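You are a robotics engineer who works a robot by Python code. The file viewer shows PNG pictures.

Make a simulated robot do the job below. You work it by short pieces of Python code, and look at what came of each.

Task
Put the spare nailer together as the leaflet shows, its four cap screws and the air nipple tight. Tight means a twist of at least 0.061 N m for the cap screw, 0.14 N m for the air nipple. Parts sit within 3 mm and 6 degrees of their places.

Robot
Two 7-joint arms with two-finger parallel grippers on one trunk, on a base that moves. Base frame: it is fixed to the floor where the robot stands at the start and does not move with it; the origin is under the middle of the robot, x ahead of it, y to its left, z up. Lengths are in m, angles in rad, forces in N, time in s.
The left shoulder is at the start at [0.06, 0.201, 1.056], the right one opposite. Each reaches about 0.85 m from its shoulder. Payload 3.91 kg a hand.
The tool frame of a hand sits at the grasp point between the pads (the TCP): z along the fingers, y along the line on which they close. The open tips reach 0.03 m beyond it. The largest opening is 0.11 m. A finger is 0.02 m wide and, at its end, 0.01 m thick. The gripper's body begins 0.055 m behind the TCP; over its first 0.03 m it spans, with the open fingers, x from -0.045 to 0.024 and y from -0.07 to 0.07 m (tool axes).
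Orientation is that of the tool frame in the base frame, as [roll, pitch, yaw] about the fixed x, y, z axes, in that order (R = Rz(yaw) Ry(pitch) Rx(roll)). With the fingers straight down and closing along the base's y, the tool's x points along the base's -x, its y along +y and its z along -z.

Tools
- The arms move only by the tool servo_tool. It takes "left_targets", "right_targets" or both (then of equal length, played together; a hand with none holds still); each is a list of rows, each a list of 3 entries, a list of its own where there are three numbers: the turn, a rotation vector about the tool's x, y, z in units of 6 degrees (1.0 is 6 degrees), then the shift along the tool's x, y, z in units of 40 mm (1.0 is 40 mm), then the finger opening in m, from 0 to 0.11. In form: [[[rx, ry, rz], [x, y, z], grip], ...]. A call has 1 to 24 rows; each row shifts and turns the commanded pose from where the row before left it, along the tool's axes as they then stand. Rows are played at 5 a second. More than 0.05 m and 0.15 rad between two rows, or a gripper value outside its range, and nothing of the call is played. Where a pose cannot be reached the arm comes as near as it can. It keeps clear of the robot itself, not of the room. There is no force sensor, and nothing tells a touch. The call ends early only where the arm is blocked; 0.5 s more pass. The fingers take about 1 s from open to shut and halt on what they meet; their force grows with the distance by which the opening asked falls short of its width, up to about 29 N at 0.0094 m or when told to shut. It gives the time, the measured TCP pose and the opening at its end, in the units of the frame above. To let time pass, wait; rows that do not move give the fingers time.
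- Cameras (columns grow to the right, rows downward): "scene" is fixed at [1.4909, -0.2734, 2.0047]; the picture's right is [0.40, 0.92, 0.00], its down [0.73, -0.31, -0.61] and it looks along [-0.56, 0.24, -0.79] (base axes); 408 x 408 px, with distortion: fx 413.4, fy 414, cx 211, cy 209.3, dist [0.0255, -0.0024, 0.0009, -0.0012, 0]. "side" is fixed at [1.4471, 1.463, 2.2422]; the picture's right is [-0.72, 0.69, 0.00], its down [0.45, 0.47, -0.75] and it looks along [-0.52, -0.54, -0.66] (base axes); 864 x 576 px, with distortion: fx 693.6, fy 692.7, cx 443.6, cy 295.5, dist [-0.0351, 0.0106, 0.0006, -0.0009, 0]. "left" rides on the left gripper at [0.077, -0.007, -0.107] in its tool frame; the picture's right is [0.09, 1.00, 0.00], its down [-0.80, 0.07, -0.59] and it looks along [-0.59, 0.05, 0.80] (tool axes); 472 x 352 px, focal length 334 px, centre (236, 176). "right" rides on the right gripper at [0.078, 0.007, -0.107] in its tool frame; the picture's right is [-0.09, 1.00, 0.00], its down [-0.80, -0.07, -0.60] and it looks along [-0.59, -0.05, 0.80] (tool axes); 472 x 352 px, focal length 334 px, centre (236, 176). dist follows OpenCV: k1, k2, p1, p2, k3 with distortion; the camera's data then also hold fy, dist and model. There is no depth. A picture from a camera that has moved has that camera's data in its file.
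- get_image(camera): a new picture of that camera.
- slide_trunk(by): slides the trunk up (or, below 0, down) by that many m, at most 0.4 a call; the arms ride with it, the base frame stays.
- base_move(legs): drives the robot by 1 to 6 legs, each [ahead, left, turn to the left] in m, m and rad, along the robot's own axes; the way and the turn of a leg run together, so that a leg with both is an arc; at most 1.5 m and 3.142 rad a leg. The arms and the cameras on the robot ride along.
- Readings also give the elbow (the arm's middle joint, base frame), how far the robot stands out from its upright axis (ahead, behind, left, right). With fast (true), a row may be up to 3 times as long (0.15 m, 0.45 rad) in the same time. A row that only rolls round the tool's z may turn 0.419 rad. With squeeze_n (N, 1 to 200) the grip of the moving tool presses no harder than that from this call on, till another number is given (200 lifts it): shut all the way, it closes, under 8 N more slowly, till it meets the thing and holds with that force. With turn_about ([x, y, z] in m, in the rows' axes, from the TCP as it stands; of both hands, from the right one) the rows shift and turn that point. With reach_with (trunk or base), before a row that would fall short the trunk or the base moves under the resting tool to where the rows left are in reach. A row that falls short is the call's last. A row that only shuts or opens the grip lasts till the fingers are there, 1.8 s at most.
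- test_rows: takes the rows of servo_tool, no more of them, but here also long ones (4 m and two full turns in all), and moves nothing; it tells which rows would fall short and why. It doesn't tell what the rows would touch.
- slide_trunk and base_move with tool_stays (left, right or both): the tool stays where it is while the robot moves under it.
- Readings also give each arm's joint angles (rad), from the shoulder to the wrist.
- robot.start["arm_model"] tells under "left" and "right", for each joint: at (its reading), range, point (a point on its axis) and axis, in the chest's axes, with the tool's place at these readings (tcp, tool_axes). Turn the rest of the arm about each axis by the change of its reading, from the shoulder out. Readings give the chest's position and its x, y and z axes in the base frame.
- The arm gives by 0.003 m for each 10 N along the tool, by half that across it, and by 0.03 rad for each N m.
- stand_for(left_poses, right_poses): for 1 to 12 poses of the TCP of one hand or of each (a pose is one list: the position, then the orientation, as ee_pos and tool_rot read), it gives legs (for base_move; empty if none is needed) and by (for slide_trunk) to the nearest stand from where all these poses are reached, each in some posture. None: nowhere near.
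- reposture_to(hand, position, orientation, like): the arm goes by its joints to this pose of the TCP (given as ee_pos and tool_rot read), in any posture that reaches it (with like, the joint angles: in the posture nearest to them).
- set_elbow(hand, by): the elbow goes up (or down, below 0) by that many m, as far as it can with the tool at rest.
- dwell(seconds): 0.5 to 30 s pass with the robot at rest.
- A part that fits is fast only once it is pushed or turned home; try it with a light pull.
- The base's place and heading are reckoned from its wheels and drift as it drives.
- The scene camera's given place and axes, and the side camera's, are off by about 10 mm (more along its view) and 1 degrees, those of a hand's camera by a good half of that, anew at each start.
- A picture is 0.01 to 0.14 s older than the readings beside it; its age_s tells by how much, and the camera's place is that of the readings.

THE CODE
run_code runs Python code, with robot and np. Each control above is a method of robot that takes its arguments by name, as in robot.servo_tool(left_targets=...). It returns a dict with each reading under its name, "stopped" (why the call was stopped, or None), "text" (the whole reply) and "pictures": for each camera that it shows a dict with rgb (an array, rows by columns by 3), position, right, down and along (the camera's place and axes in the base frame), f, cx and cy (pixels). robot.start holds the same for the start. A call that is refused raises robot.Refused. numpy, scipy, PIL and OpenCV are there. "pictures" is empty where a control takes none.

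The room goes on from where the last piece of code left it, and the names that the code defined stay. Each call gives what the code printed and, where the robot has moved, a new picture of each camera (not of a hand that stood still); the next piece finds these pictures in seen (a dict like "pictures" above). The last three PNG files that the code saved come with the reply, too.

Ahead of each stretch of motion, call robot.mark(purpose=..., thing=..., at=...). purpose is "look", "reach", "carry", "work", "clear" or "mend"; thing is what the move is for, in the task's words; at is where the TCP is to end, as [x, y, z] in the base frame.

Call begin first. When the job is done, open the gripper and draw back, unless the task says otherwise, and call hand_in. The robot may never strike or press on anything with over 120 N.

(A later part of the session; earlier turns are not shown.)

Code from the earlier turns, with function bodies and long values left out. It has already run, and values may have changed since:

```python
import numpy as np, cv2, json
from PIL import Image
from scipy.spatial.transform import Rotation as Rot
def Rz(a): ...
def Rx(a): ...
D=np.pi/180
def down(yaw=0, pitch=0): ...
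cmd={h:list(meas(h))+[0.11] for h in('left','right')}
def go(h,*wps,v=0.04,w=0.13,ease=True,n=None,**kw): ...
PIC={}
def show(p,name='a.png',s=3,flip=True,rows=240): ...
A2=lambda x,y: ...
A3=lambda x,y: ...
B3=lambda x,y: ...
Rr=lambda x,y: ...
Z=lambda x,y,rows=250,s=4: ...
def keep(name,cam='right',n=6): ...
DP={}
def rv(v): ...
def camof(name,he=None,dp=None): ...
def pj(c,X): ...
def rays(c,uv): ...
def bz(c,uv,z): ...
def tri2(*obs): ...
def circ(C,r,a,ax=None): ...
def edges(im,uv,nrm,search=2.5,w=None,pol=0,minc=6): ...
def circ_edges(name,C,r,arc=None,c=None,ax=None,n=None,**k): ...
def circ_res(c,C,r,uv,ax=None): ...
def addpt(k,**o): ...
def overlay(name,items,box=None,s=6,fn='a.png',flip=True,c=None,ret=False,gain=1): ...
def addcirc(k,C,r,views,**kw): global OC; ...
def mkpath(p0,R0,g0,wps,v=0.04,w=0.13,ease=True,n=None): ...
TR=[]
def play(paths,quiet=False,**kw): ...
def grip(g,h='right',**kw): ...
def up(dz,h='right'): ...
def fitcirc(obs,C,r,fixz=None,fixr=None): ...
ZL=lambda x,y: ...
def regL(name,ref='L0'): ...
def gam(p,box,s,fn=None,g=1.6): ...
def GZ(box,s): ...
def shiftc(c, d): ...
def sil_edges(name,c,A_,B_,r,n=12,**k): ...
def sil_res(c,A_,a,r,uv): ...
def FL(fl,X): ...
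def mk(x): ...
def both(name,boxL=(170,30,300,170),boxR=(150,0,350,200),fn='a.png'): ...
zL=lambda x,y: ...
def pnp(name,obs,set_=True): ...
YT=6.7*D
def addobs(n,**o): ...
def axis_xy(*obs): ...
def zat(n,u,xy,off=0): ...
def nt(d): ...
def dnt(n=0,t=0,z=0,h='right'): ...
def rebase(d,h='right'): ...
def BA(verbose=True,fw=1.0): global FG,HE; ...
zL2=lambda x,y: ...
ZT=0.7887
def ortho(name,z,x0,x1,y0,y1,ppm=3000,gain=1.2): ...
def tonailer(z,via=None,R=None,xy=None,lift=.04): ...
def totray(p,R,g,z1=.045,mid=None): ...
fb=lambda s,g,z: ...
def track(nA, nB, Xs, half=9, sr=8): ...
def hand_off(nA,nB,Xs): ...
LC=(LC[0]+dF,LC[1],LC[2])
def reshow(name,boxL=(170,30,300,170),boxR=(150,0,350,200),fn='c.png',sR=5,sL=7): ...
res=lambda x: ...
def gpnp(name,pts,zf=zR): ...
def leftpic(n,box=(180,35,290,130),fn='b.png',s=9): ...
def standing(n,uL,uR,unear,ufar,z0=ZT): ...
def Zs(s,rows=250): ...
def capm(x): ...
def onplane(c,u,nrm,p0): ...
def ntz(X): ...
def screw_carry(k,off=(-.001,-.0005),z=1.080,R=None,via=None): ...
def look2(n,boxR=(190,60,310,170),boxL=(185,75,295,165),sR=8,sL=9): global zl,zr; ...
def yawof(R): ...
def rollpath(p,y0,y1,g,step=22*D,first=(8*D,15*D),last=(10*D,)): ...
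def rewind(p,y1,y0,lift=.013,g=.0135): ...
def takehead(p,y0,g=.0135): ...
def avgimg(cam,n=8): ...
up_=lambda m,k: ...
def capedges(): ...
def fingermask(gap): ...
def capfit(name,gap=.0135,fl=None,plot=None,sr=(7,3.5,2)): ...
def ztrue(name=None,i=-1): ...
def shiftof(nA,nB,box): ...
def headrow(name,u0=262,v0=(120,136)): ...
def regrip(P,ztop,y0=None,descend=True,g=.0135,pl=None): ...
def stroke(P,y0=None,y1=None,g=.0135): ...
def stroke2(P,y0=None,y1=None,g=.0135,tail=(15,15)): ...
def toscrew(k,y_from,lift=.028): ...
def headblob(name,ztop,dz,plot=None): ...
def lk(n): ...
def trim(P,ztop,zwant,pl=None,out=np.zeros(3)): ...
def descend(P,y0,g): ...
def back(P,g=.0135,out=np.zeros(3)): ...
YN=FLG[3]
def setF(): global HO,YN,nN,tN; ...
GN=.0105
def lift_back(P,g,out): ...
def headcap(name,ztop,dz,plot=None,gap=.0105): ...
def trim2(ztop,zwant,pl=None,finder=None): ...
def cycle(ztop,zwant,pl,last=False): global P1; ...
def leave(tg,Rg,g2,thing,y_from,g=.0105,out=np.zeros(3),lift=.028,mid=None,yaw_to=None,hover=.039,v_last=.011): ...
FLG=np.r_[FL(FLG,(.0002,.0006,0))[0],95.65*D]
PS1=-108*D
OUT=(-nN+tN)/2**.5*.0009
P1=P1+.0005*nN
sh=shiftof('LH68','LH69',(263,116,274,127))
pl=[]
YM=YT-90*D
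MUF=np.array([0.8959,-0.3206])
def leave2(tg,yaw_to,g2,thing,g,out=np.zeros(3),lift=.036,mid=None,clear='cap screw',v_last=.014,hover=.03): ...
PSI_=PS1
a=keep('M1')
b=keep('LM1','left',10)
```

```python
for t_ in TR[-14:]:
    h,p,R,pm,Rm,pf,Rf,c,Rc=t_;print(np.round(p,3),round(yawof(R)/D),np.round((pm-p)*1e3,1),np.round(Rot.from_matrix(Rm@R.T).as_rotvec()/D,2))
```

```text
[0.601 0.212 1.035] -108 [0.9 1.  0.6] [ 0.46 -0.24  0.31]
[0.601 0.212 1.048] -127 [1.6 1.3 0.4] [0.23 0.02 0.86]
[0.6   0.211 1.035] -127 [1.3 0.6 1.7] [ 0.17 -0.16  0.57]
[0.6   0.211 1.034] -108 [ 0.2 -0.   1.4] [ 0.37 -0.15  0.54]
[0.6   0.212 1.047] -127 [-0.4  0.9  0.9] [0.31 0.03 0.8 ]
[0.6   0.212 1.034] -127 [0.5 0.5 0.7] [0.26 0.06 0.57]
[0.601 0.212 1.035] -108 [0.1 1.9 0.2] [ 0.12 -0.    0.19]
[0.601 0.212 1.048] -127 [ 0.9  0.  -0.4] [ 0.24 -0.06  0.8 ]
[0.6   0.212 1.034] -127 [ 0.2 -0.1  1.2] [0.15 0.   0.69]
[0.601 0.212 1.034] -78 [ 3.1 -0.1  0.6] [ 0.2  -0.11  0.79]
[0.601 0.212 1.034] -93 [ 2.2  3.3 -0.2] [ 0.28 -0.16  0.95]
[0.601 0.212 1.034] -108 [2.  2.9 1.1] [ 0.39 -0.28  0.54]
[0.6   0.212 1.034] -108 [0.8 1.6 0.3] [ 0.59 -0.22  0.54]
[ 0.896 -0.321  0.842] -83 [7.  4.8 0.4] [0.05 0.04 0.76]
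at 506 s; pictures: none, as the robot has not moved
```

```python
cmd['right'][0]=cmd['right'][0]+[.0063,.0039,0];cmd['right'][1]=Rz(.62*D)@cmd['right'][1]
PIC['M1']['cmd']=tuple(cmd['right']);DP['M1']=np.r_[0,0,.0009,0,0,0];c=camof('M1')
for z in (.7937,.7947):
    E=bz(c,np.array([Z(842,465),Z(1068,458),Z(954,362),Z(956,563)]),z);I=bz(c,np.array([Z(889,462),Z(1019,458),Z(953,402),Z(955,517)]),z)
    print(z,'centre',(E[0]+E[1])/2,(E[2]+E[3])/2,'OD',np.linalg.norm(E[0]-E[1]),np.linalg.norm(E[2]-E[3]),'ID',np.linalg.norm(I[0]-I[1]))
print('near bottom',bz(c,Z(956,583),ZT),'near top',zat('M1',Z(956,563),bz(c,Z(956,583),ZT)[:2]))
# filter and its stand
B=bz(c,Z(1491,574),ZT);zs=zat('M1',Z(1507,553),B[:2]);print('stand top',zs)
Cn=bz(c,np.array([Z(1507,553),Z(1670,543),Z(1460,403)]),zs);FC_=(Cn[1]+Cn[2])/2;print('stand',Cn,FC_,'filter top',zat('M1',Z(1615,398),FC_[:2]))
print('filter d',np.linalg.norm(bz(c,Z(1567,400),.815)-bz(c,Z(1663,410),.815)))
```

```text
0.7937 centre [ 0.8947 -0.3221  0.7937] [ 0.8947 -0.3227  0.7937] OD 0.030296030207717827 0.030488001894208666 ID 0.017439026782696015
0.7947 centre [ 0.8947 -0.3215  0.7947] [ 0.8947 -0.3221  0.7947] OD 0.03010452999507661 0.030295288234837577 ID 0.017328795266743535
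near bottom [ 0.8941 -0.3069  0.7887] near top 0.7948617730096595
stand top 0.7949611309873771
stand [[ 0.8239 -0.3107  0.795 ]
 [ 0.8026 -0.3128  0.795 ]
 [ 0.8255 -0.3329  0.795 ]] [ 0.8141 -0.3229  0.795 ] filter top 0.8129440236667513
filter d 0.011256243156622747
at 506 s; pictures: none, as the robot has not moved
```

```python
MUF=np.array([0.8947,-0.3219])
r=go('right',([*MUF,0.828],None),([*MUF,0.8188],None),v=[.008,.005]);print(ztrue())
a=keep('M2');c=camof('M2',dp=np.r_[0,0,ztrue()-cmd['right'][0][2],0,0,0])
r=grip(0.0,squeeze_n=15)
a=keep('M3');gam(a,(180,90,320,200),9,'a.png',g=1.3)
```

```text
right cmd [ 0.8947 -0.3219  0.8188] err [ 0.3 -0.5  1. ] [-0.06  0.03  0.14] fk [-0.9  1.4  1.1] [0.04 0.06 0.12] gap 0.0483 q [-0.78 -0.77 -2.21  1.49 -0.75  0.87  1.86] ch 1.0570 t 507.5 
0.819888929645494
right cmd [ 0.8947 -0.3219  0.8188] err [ 0.6 -0.5  0.9] [-0.12  0.02 -0.03] fk [-0.7  0.3  0.8] [-0.12 -0.06 -0.13] gap 0.0292 q [-0.78 -0.77 -2.21  1.49 -0.75  0.86  1.86] ch 1.0570 t 509.1
at 509 s; pictures: scene, right, side, a.png
```

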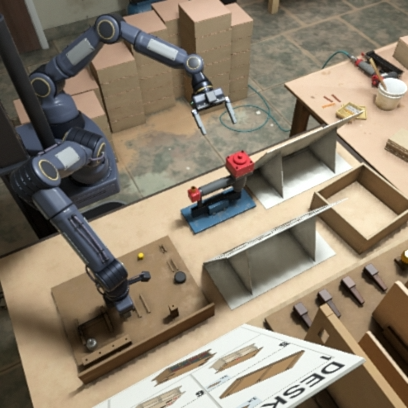

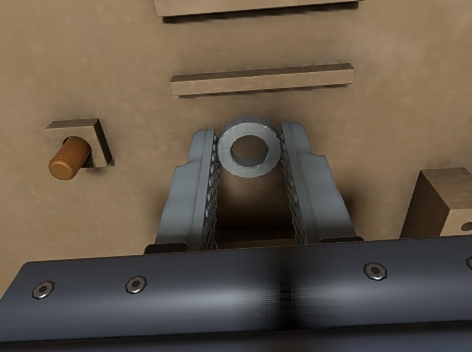

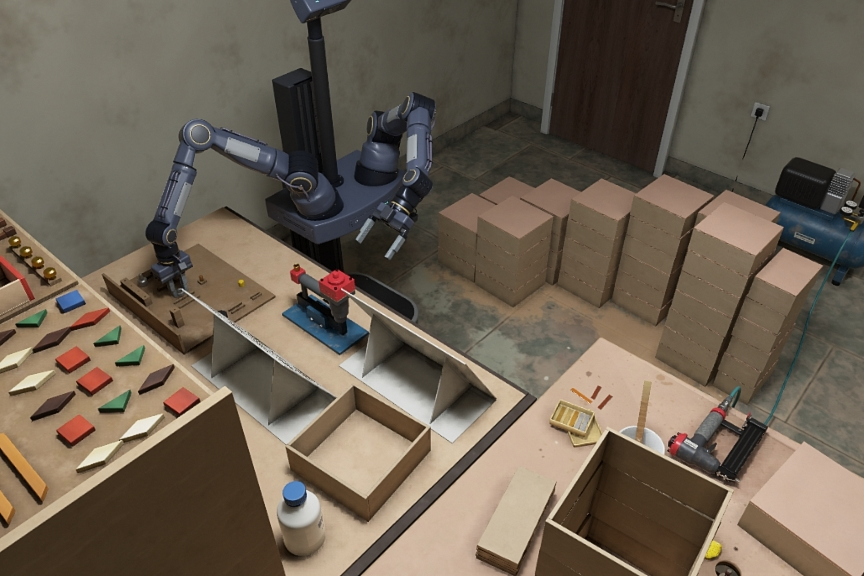

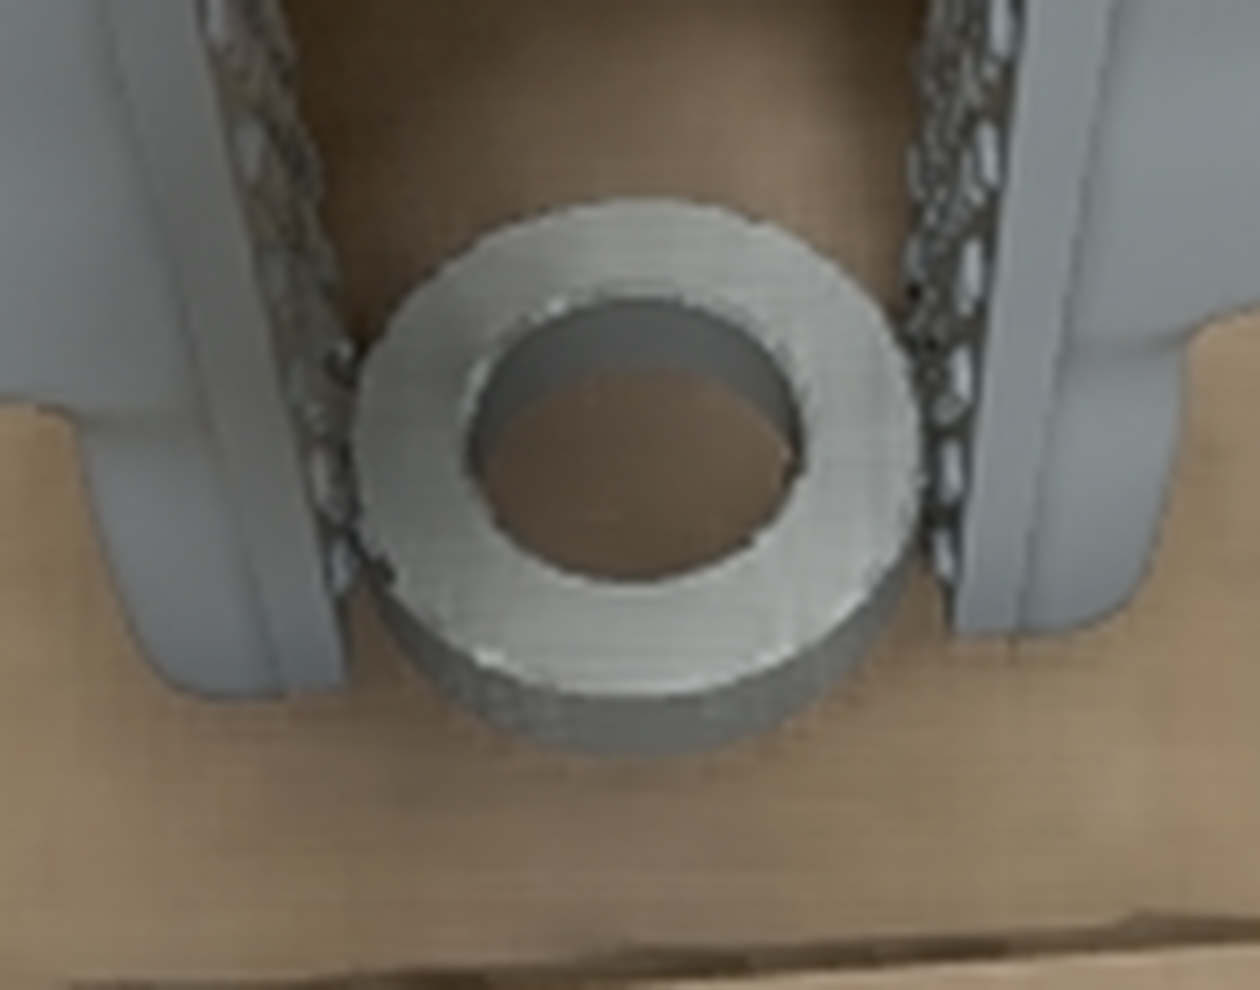

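```python
robot.mark(purpose='carry',thing='muffler ring',at=[*FLG[:2],1.047])
Rm_=down(YN-np.pi);p=cmd['right'][0];BX=FLG[:2]+[-.0006,.0003]
r=go('right',(p+[0,0,.035],None),([0.79,-0.17,0.99],None),([0.68,0.045,1.088],Rm_),([*BX,1.086],Rm_),([*BX,1.0635],Rm_),v=[.02,.046,.046,.04,.01])
look2('H72',boxR=(185,90,315,200),sR=7,boxL=(195,105,275,185),sL=10);print(ztrue()-FLG[2]);T,out,Wf=capfit('H72',.029)
```

```text
right cmd [0.632  0.1886 1.0635] err [-0.4 -0.8  1.2] [-0.12  0.08  0.26] fk [-0.6 -1.9  1.3] [0.04 0.14 0.13] gap 0.0292 q [-0.2   0.74 -1.23  1.09  0.46  1.46  2.35] ch 1.0569 t 514.2 
left shift [-0.454   0.4242] split 910
0.10112736948539758
H72 n 120 inl 97 TCP in nailer frame [ -1.22   0.69 100.13] yaw 95.86 tilt [0.03 0.11]
at 514 s; pictures: scene, right, side, a.png
```

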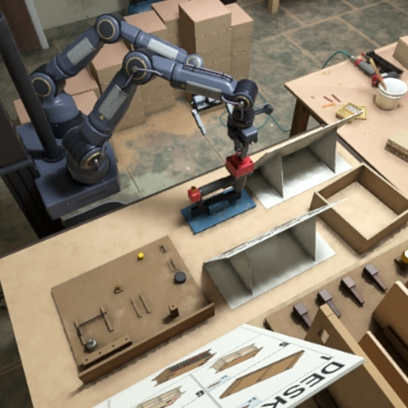

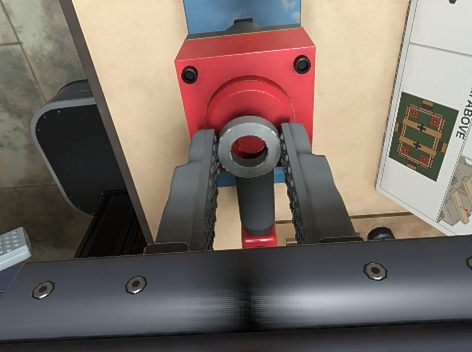

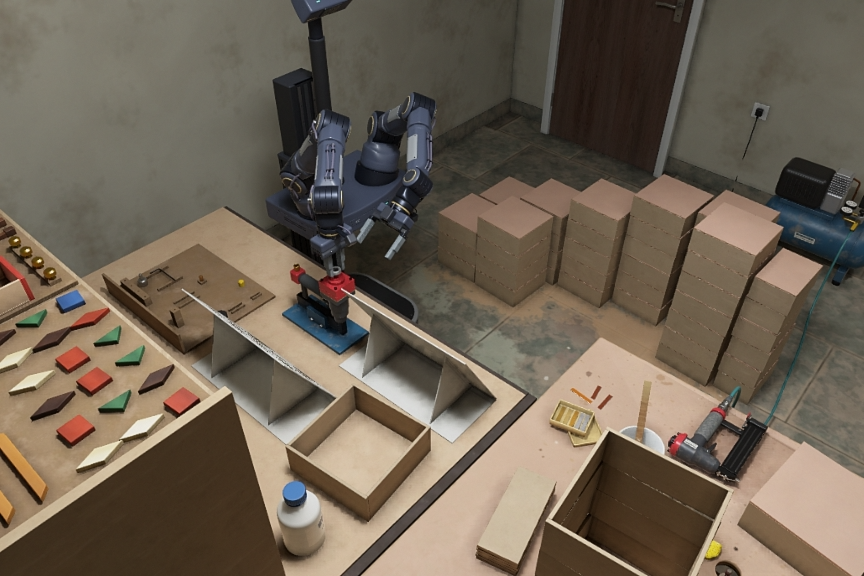

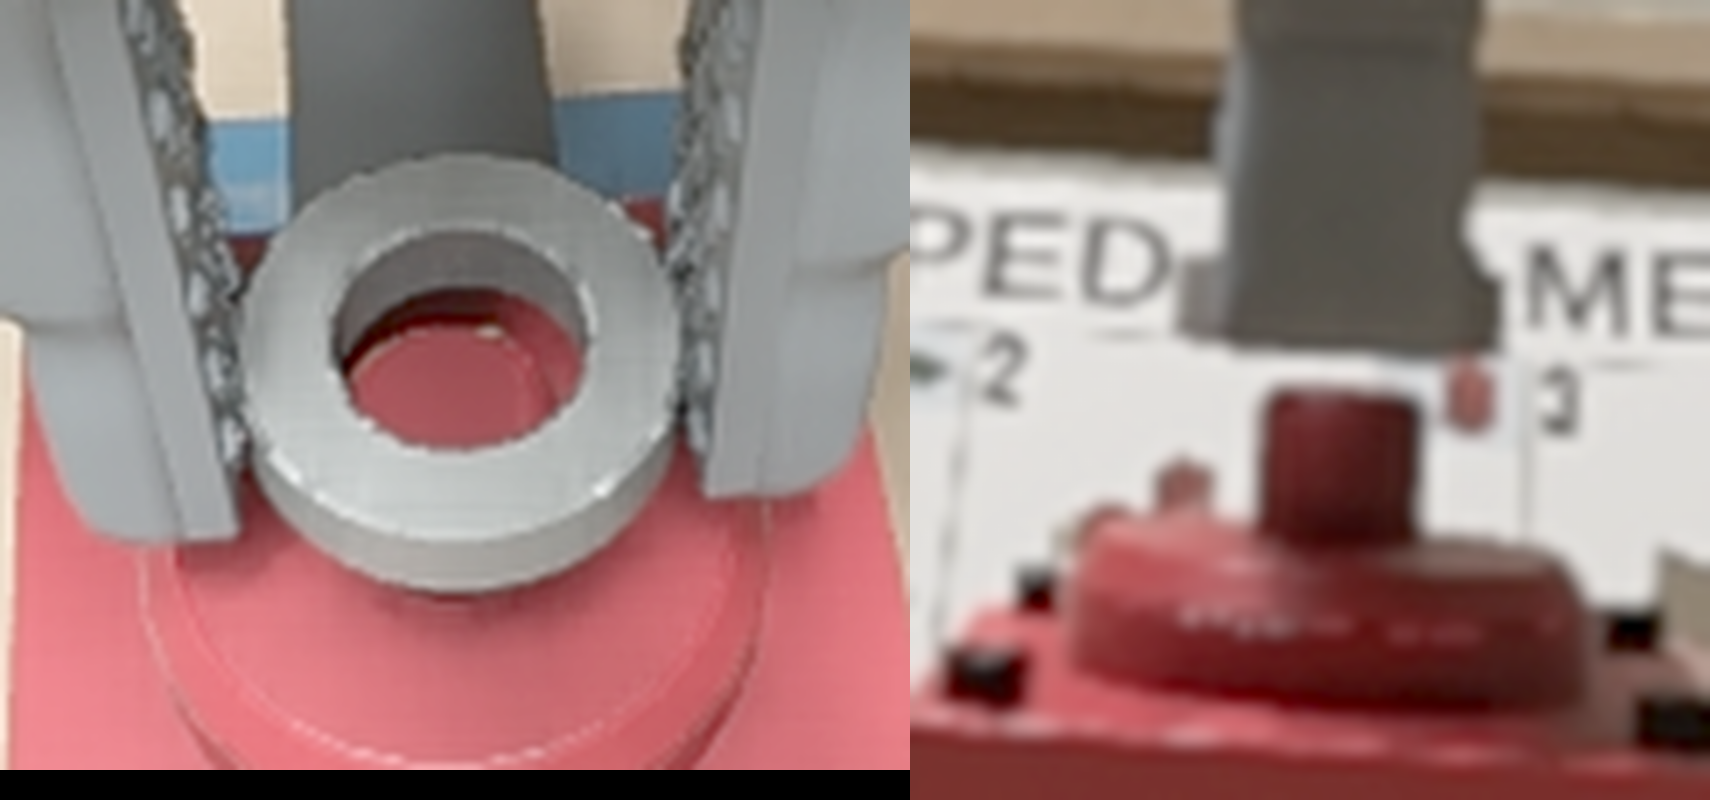

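```python
import inspect
print(cmd['right'][0], yawof(cmd['right'][1]), cmd['right'][2])
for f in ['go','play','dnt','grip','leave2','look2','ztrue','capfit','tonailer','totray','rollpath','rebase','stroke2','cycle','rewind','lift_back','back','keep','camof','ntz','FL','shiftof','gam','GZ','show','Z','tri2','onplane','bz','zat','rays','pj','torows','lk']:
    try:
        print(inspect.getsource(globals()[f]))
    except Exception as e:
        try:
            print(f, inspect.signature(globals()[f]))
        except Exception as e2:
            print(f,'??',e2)
print(list(PIC.keys())[-30:])
```

```text
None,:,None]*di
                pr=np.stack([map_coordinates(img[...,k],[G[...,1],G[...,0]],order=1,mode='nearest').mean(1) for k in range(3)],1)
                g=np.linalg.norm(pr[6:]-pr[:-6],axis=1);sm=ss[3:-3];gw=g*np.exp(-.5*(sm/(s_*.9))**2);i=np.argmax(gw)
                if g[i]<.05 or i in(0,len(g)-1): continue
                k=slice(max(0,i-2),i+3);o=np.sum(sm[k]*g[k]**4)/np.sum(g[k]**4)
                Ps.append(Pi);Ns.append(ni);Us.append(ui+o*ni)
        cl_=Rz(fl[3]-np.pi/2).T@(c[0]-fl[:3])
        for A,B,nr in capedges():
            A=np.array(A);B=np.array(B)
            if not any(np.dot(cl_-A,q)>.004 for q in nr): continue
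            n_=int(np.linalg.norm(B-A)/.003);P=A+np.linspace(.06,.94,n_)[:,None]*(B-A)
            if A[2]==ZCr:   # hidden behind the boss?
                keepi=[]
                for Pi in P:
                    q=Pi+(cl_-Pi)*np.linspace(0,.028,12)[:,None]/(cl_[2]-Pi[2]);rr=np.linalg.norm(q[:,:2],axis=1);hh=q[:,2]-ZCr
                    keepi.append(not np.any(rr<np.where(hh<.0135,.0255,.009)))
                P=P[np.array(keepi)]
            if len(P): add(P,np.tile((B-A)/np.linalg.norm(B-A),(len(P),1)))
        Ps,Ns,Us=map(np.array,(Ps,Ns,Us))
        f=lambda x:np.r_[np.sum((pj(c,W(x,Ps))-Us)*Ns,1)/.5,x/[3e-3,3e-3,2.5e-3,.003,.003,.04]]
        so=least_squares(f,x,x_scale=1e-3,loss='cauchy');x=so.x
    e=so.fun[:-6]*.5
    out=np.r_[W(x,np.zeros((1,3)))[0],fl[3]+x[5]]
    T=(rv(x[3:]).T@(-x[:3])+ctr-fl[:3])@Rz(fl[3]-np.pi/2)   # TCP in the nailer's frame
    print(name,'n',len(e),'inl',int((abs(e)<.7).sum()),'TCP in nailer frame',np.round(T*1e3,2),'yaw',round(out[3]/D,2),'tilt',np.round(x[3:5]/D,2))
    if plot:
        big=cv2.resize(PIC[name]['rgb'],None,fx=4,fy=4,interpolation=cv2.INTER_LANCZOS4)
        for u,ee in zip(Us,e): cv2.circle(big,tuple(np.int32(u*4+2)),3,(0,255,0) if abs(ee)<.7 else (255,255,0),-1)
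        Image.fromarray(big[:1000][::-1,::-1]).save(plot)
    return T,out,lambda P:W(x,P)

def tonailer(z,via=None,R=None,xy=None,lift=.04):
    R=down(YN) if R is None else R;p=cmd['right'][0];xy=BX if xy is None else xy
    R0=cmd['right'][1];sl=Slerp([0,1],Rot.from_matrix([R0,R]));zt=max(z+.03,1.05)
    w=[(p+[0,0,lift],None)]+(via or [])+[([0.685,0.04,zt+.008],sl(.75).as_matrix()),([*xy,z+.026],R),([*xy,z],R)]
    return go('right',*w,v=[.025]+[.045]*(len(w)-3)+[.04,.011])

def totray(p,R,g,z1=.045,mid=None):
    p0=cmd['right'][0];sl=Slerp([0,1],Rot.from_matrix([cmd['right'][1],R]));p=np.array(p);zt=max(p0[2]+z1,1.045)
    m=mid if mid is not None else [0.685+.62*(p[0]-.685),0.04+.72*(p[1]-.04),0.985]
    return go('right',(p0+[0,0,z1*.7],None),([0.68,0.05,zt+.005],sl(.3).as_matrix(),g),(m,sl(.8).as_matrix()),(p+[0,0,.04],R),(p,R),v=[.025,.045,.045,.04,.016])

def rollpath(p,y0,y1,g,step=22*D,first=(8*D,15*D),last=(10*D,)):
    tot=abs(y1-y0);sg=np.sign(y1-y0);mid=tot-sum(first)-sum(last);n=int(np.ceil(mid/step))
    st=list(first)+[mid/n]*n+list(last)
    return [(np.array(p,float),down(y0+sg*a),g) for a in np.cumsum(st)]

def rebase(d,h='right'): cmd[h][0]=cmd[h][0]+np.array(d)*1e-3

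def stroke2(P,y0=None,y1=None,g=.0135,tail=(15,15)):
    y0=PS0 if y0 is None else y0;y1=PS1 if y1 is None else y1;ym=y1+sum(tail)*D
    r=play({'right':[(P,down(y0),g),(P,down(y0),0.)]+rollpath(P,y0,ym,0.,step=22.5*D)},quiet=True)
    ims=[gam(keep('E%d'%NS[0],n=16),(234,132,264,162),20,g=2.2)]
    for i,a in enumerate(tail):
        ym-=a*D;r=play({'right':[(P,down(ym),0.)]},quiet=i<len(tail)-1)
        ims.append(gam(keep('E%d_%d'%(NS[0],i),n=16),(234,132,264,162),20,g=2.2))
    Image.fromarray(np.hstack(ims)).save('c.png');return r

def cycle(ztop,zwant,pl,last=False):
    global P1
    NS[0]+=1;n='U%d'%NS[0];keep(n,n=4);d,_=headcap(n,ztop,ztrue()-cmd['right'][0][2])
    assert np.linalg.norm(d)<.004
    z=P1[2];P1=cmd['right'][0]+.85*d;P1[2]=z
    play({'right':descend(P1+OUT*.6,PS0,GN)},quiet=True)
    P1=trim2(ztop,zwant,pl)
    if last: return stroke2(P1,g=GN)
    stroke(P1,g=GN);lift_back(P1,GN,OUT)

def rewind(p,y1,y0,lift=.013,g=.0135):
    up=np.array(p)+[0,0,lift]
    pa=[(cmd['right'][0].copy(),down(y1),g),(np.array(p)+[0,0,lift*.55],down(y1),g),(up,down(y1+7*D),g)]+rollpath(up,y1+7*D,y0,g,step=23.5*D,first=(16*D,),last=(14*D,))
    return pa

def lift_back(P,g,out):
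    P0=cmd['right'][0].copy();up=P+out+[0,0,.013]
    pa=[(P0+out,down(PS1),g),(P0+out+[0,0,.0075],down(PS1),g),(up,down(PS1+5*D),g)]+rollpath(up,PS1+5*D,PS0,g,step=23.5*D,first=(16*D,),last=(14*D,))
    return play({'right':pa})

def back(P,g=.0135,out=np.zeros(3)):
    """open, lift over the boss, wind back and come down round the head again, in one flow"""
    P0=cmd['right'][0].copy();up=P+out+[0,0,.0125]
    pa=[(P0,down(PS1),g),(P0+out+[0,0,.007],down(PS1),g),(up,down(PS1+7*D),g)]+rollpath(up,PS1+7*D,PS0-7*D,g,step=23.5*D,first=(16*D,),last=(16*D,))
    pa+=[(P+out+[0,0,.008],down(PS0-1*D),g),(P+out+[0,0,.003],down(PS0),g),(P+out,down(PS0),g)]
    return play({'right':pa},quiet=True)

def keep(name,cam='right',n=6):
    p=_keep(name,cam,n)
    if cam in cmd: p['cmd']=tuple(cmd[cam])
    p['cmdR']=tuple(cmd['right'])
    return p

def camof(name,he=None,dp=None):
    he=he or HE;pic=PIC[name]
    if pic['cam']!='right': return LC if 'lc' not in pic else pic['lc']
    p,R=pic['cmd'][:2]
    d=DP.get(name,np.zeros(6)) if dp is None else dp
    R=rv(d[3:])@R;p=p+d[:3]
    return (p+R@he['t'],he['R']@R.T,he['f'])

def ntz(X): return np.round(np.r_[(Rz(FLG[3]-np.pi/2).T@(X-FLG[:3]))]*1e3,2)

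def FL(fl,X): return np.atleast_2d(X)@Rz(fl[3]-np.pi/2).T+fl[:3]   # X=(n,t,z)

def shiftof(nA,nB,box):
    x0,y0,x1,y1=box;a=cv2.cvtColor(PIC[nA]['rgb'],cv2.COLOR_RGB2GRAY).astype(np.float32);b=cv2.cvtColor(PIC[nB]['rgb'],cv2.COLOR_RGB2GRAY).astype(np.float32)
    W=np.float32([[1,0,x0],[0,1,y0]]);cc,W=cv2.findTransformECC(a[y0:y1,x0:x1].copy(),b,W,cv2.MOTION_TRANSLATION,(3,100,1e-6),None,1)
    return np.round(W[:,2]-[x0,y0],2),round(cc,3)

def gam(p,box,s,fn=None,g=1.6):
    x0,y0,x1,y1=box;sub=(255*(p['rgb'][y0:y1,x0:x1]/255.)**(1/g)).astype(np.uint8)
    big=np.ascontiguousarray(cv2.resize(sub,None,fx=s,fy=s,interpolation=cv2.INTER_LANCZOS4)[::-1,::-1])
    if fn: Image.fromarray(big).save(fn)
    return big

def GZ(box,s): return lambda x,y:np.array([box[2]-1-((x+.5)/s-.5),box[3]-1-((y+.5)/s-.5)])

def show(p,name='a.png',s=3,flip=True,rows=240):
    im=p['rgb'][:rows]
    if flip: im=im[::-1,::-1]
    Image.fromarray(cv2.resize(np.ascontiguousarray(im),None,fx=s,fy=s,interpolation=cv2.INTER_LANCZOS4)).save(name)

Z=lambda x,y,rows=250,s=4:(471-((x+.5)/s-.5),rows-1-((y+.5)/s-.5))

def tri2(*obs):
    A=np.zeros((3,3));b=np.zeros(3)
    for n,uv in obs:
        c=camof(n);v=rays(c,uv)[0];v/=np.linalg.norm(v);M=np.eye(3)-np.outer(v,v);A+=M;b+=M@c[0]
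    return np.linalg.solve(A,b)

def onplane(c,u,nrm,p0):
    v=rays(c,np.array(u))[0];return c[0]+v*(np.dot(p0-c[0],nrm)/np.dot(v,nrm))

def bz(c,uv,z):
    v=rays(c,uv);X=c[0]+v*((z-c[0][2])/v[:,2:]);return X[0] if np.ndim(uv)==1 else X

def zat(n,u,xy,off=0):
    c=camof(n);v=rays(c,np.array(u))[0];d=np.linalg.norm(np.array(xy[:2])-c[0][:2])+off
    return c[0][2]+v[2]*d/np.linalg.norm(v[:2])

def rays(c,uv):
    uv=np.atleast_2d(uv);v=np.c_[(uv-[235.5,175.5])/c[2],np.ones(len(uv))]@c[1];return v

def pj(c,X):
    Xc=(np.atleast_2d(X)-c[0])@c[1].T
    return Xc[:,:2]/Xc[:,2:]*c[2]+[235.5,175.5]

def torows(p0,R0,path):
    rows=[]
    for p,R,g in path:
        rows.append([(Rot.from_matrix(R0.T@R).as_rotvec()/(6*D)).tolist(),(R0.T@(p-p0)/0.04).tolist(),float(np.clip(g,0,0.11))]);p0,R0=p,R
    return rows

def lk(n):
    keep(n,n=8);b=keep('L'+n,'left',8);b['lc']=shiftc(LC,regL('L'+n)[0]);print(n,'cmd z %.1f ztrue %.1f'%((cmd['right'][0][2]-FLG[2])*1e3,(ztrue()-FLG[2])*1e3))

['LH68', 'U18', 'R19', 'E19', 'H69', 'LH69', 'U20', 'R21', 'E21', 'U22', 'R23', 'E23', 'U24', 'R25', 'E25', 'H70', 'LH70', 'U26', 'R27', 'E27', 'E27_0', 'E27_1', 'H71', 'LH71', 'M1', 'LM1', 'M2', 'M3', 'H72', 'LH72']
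at 514 s; pictures: none, as the robot has not moved
```

```python
print(cmd['right'][0], yawof(cmd['right'][1])/D, cmd['right'][2], BX, FLG)
```

```text
[0.632  0.1886 1.0635] -84.35 0.0 [0.632  0.1886] [0.6326 0.1883 0.9636 1.6694]
at 514 s; pictures: none, as the robot has not moved
```

```python
look2('H73')
print(capfit('H73',.0292))
show(PIC['H73'],'b.png',3,rows=352)
Image.fromarray(cv2.resize(PIC['LH73']['rgb'],None,fx=3,fy=3,interpolation=cv2.INTER_LANCZOS4)[::-1,::-1]).save('c.png')
```

```text
left shift [-0.4352  0.4458] split 960
H73 n 120 inl 97 TCP in nailer frame [ -1.23   0.68 100.12] yaw 95.85 tilt [0.02 0.13]
(array([-0.0012,  0.0007,  0.1001]), array([0.6331, 0.1881, 0.9634, 1.6729]), <function capfit.<locals>.<lambda> at 0x7fa20ff6cf40>)
at 514 s; pictures: a.png, b.png, c.png
```

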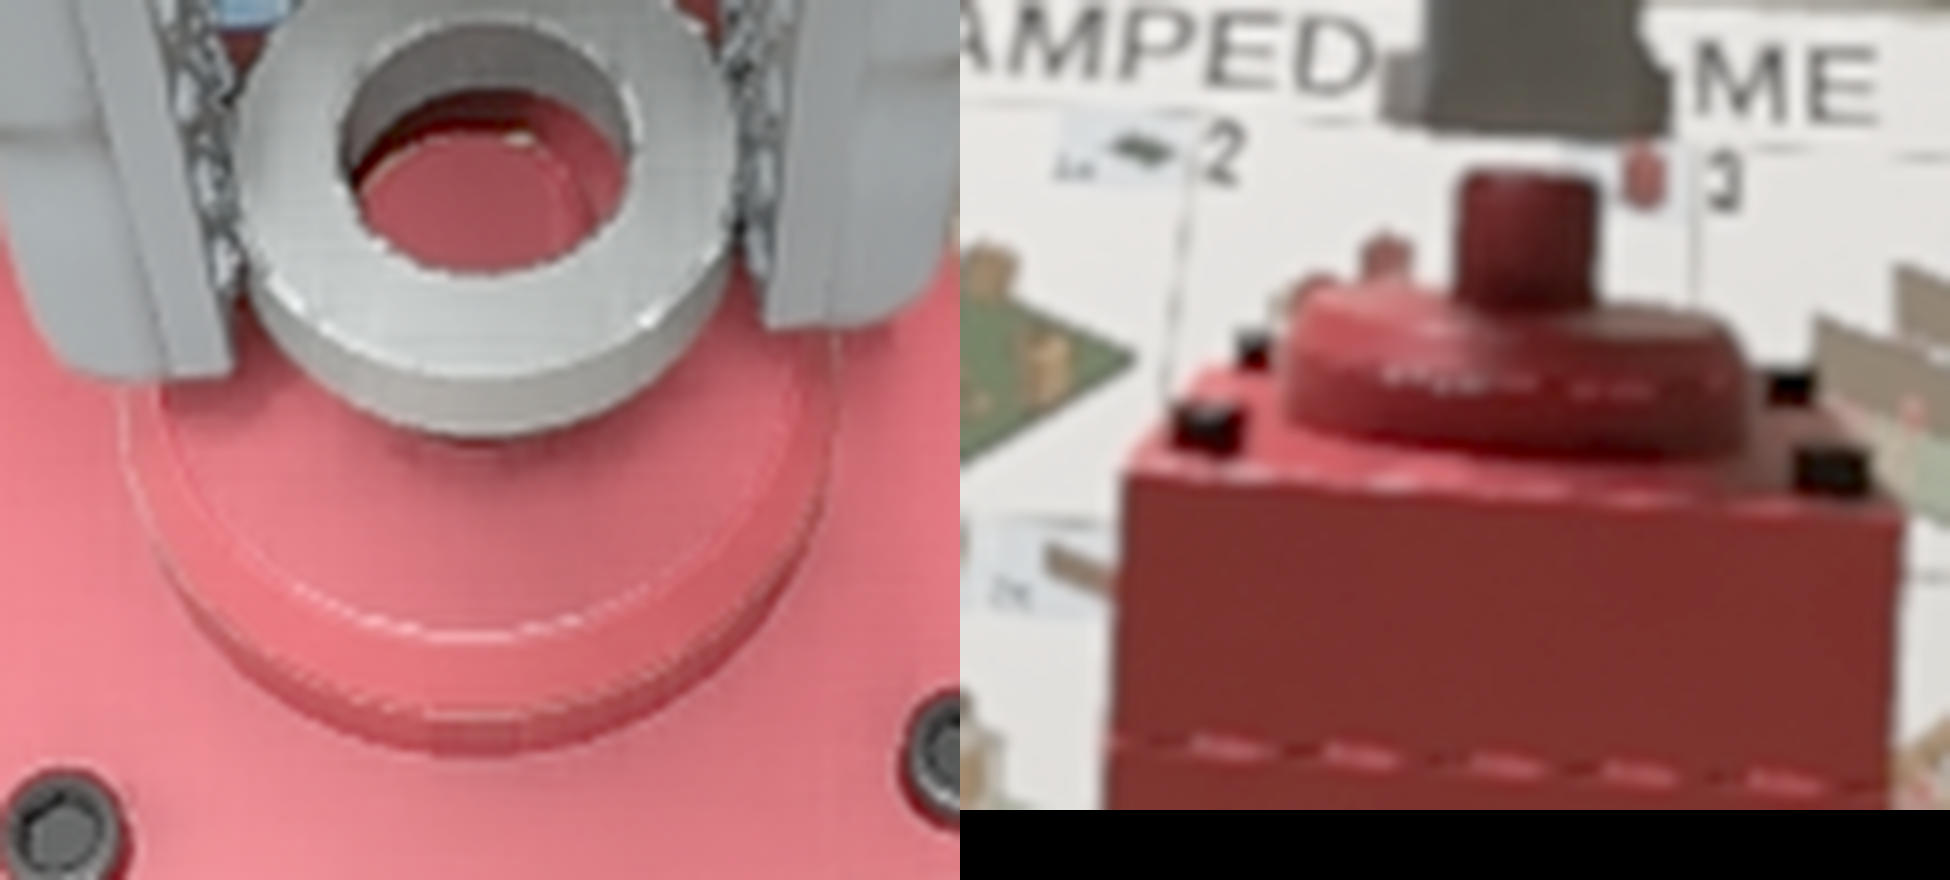

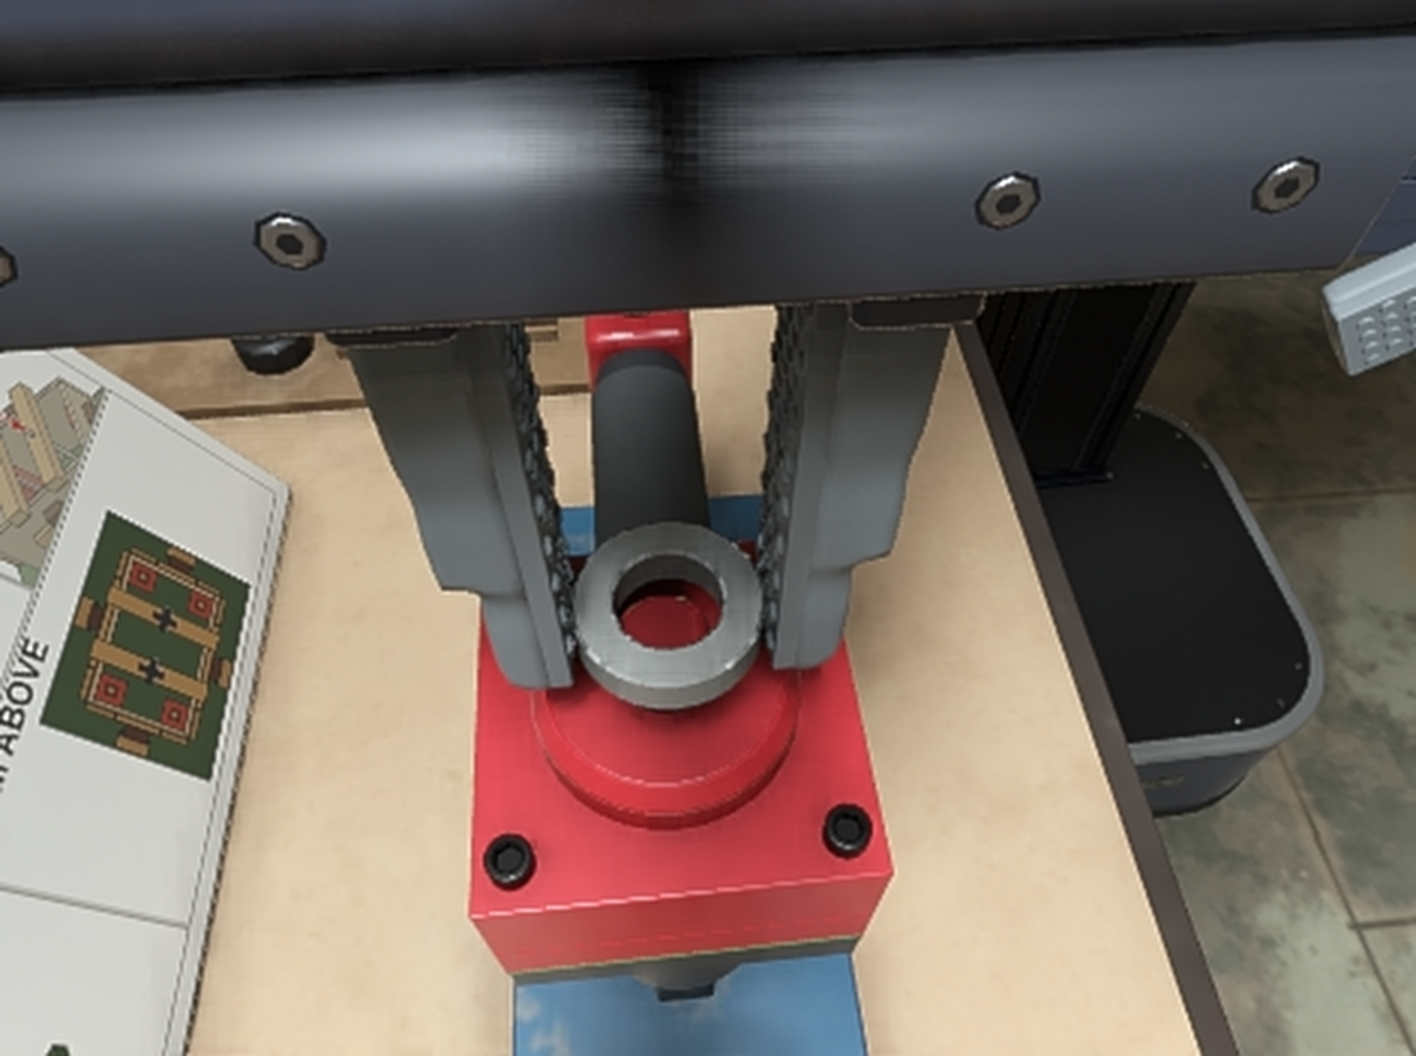

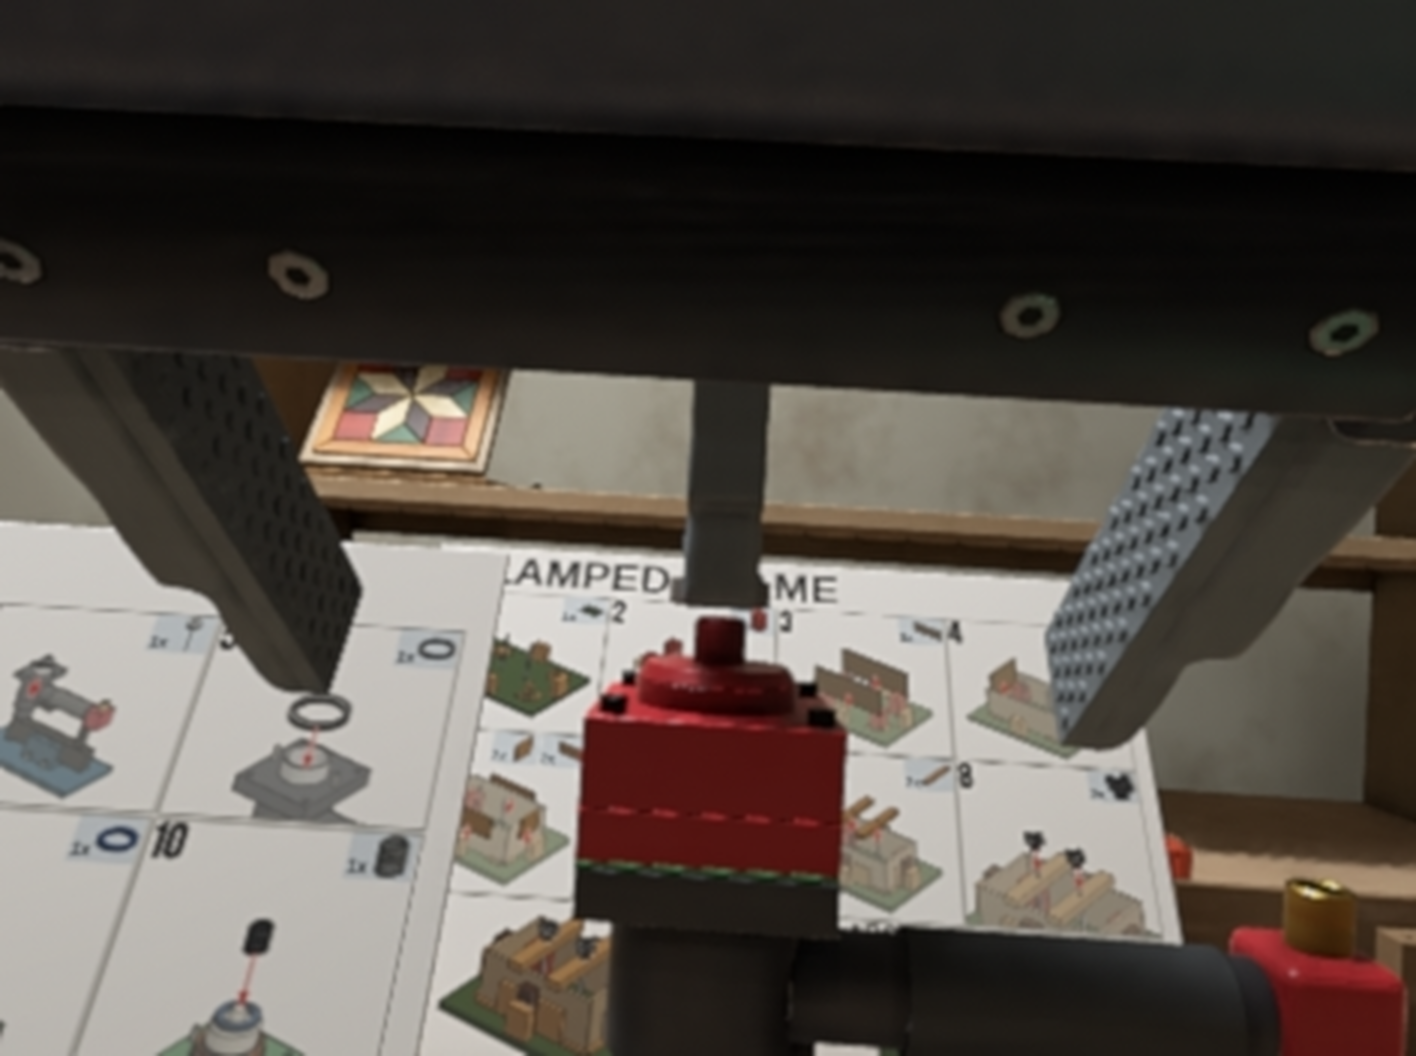

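```python
robot.mark(purpose='carry',thing='muffler ring',at=[0.633,0.1887,1.0462])
r=go('right',(dnt(.9,0,-2.5),None),(dnt(.9,0,-17.3),None),v=[.003,.005])
print('ztrue',ztrue())
look2('H74');print(capfit('H74',.0292)[0])
```

```text
right cmd [0.6329 0.1887 1.0462] err [-0.9  0.3  0.6] [-0.12  0.08  0.26] fk [-0.5 -1.7  1.8] [0.02 0.04 0.22] gap 0.0292 q [-0.19  0.75 -1.22  1.12  0.46  1.41  2.34] ch 1.0569 t 515.5 
ztrue 1.047407492271373
left shift [-0.4215  0.388 ] split 960
H74 n 118 inl 96 TCP in nailer frame [-0.12  0.65 83.24] yaw 95.88 tilt [0.03 0.19]
[-0.0001  0.0007  0.0832]
at 515 s; pictures: scene, right, side, a.png
```

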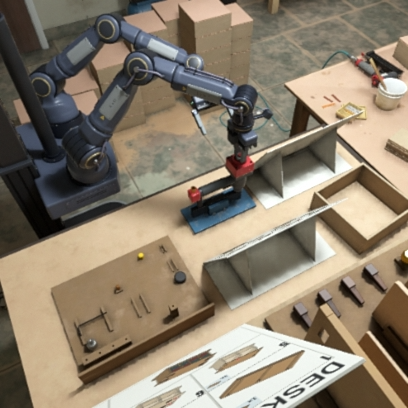

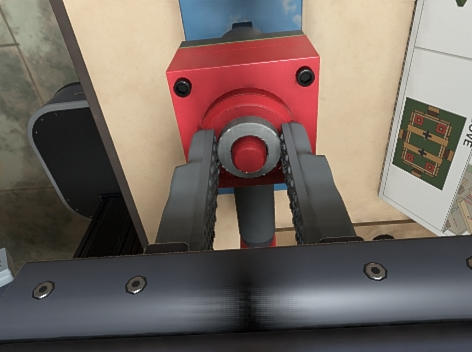

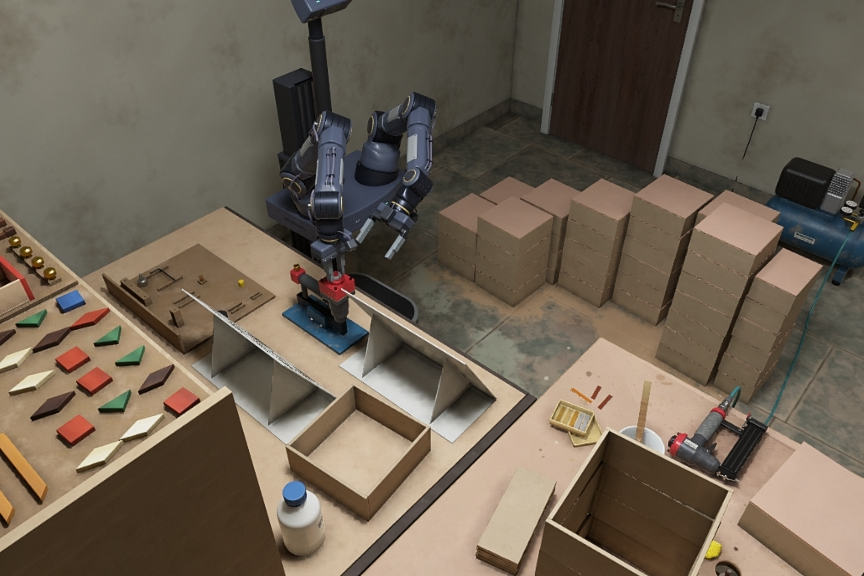

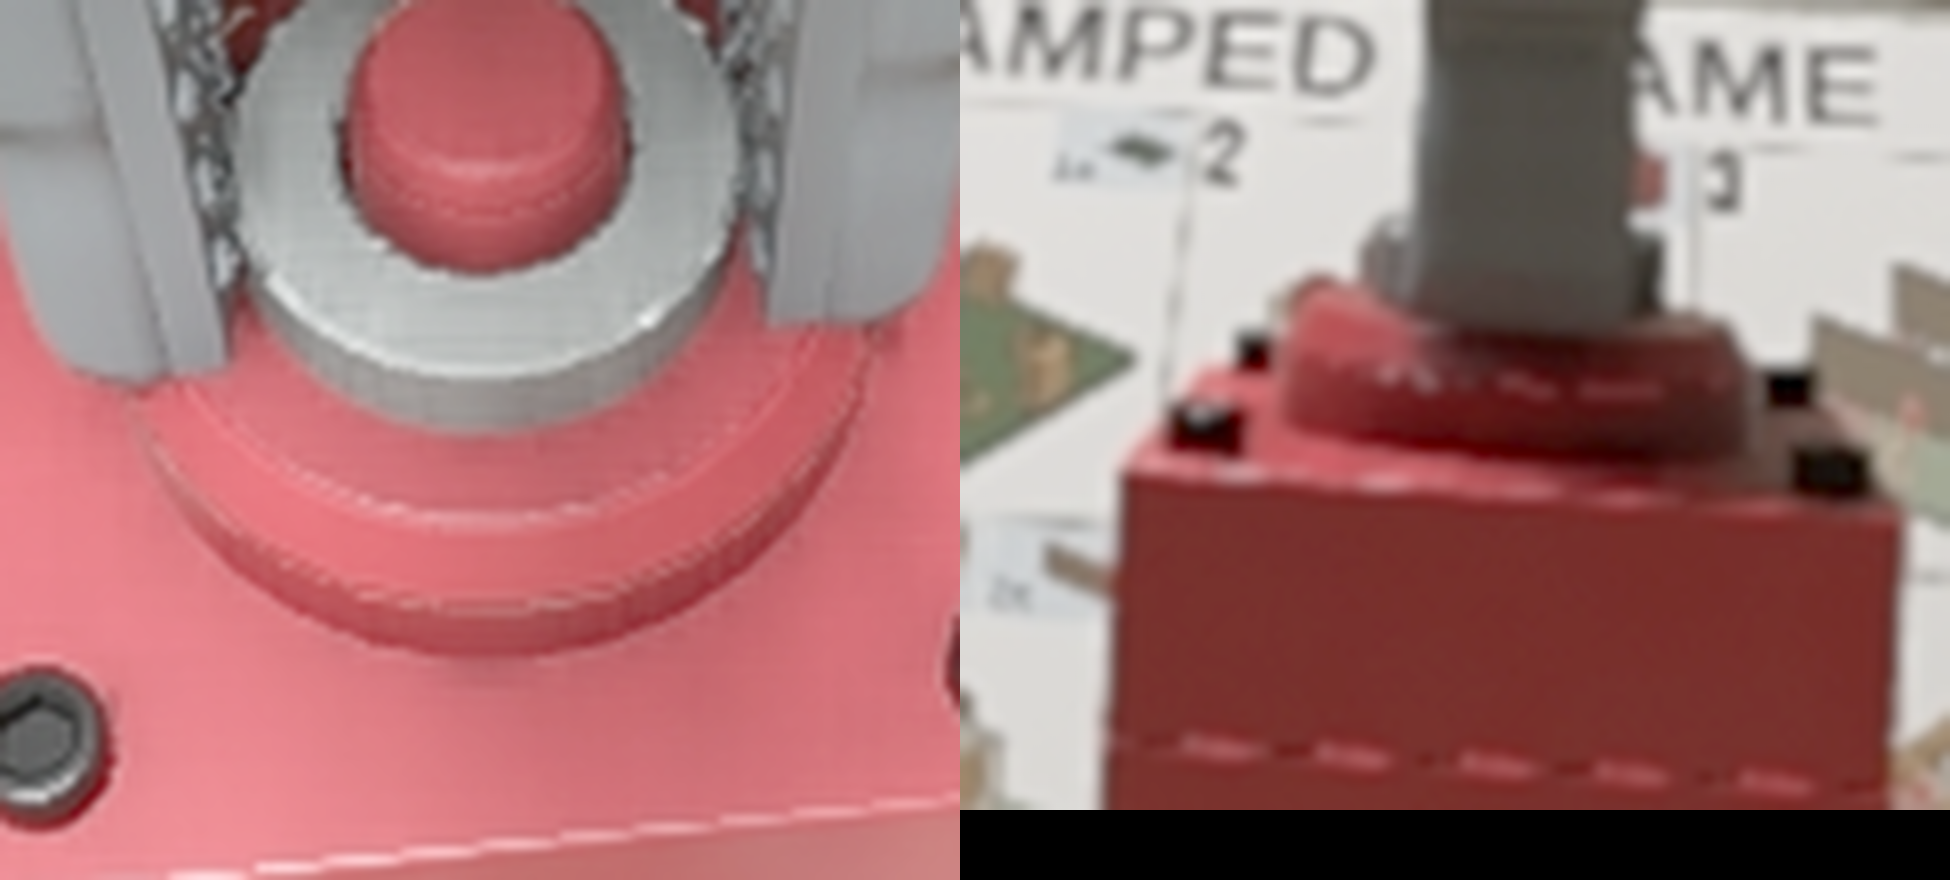

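```python
DF=np.array([0.8575,-0.1274,0.809])
L=[]
for n,p in PIC.items():
    if p.get('cam')!='right' or 'cmd' not in p: continue
    try: c=camof(n)
    except Exception as e: continue
    Xc=(DF-c[0])@c[1].T
    if Xc[2]<=0: continue
    u=pj(c,DF)[0]
    if 15<u[0]<457 and 15<u[1]<225: L.append((round(Xc[2],3),n,np.round(u)))
L.sort(key=lambda a:a[0]);print(L[:24])
ims=[]
for d,n,u in L[:12]:
    h=int(334*.04/d);x,y=int(u[0]),int(u[1]);im=np.pad(PIC[n]['rgb'],((100,100),(100,100),(0,0)))[y+100-h:y+100+h,x+100-h:x+100+h]
    im=(255*(im/255.)**(1/1.8)).astype(np.uint8)
    im=np.ascontiguousarray(cv2.resize(im,(420,420),interpolation=cv2.INTER_LANCZOS4)[::-1,::-1]);cv2.putText(im,n,(5,25),0,.9,(255,255,0),2);ims.append(im)
while len(ims)<12: ims.append(np.zeros((420,420,3),np.uint8))
Image.fromarray(np.vstack([np.hstack(ims[i*4:i*4+4]) for i in range(3)])).save('b.png')
```

```text
[(np.float64(0.156), 'S2', array([418., 178.])), (np.float64(0.167), 'T4', array([441.,  37.])), (np.float64(0.167), 'T5', array([441.,  39.])), (np.float64(0.185), 'S1', array([387., 147.])), (np.float64(0.186), 'K1', array([ 59., 207.])), (np.float64(0.218), 'T3', array([388.,  27.])), (np.float64(0.32), 'T2', array([379., 105.])), (np.float64(0.432), 'T1', array([357., 126.])), (np.float64(0.436), 'E17_0', array([456., 206.]))]
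at 515 s; pictures: b.png
```

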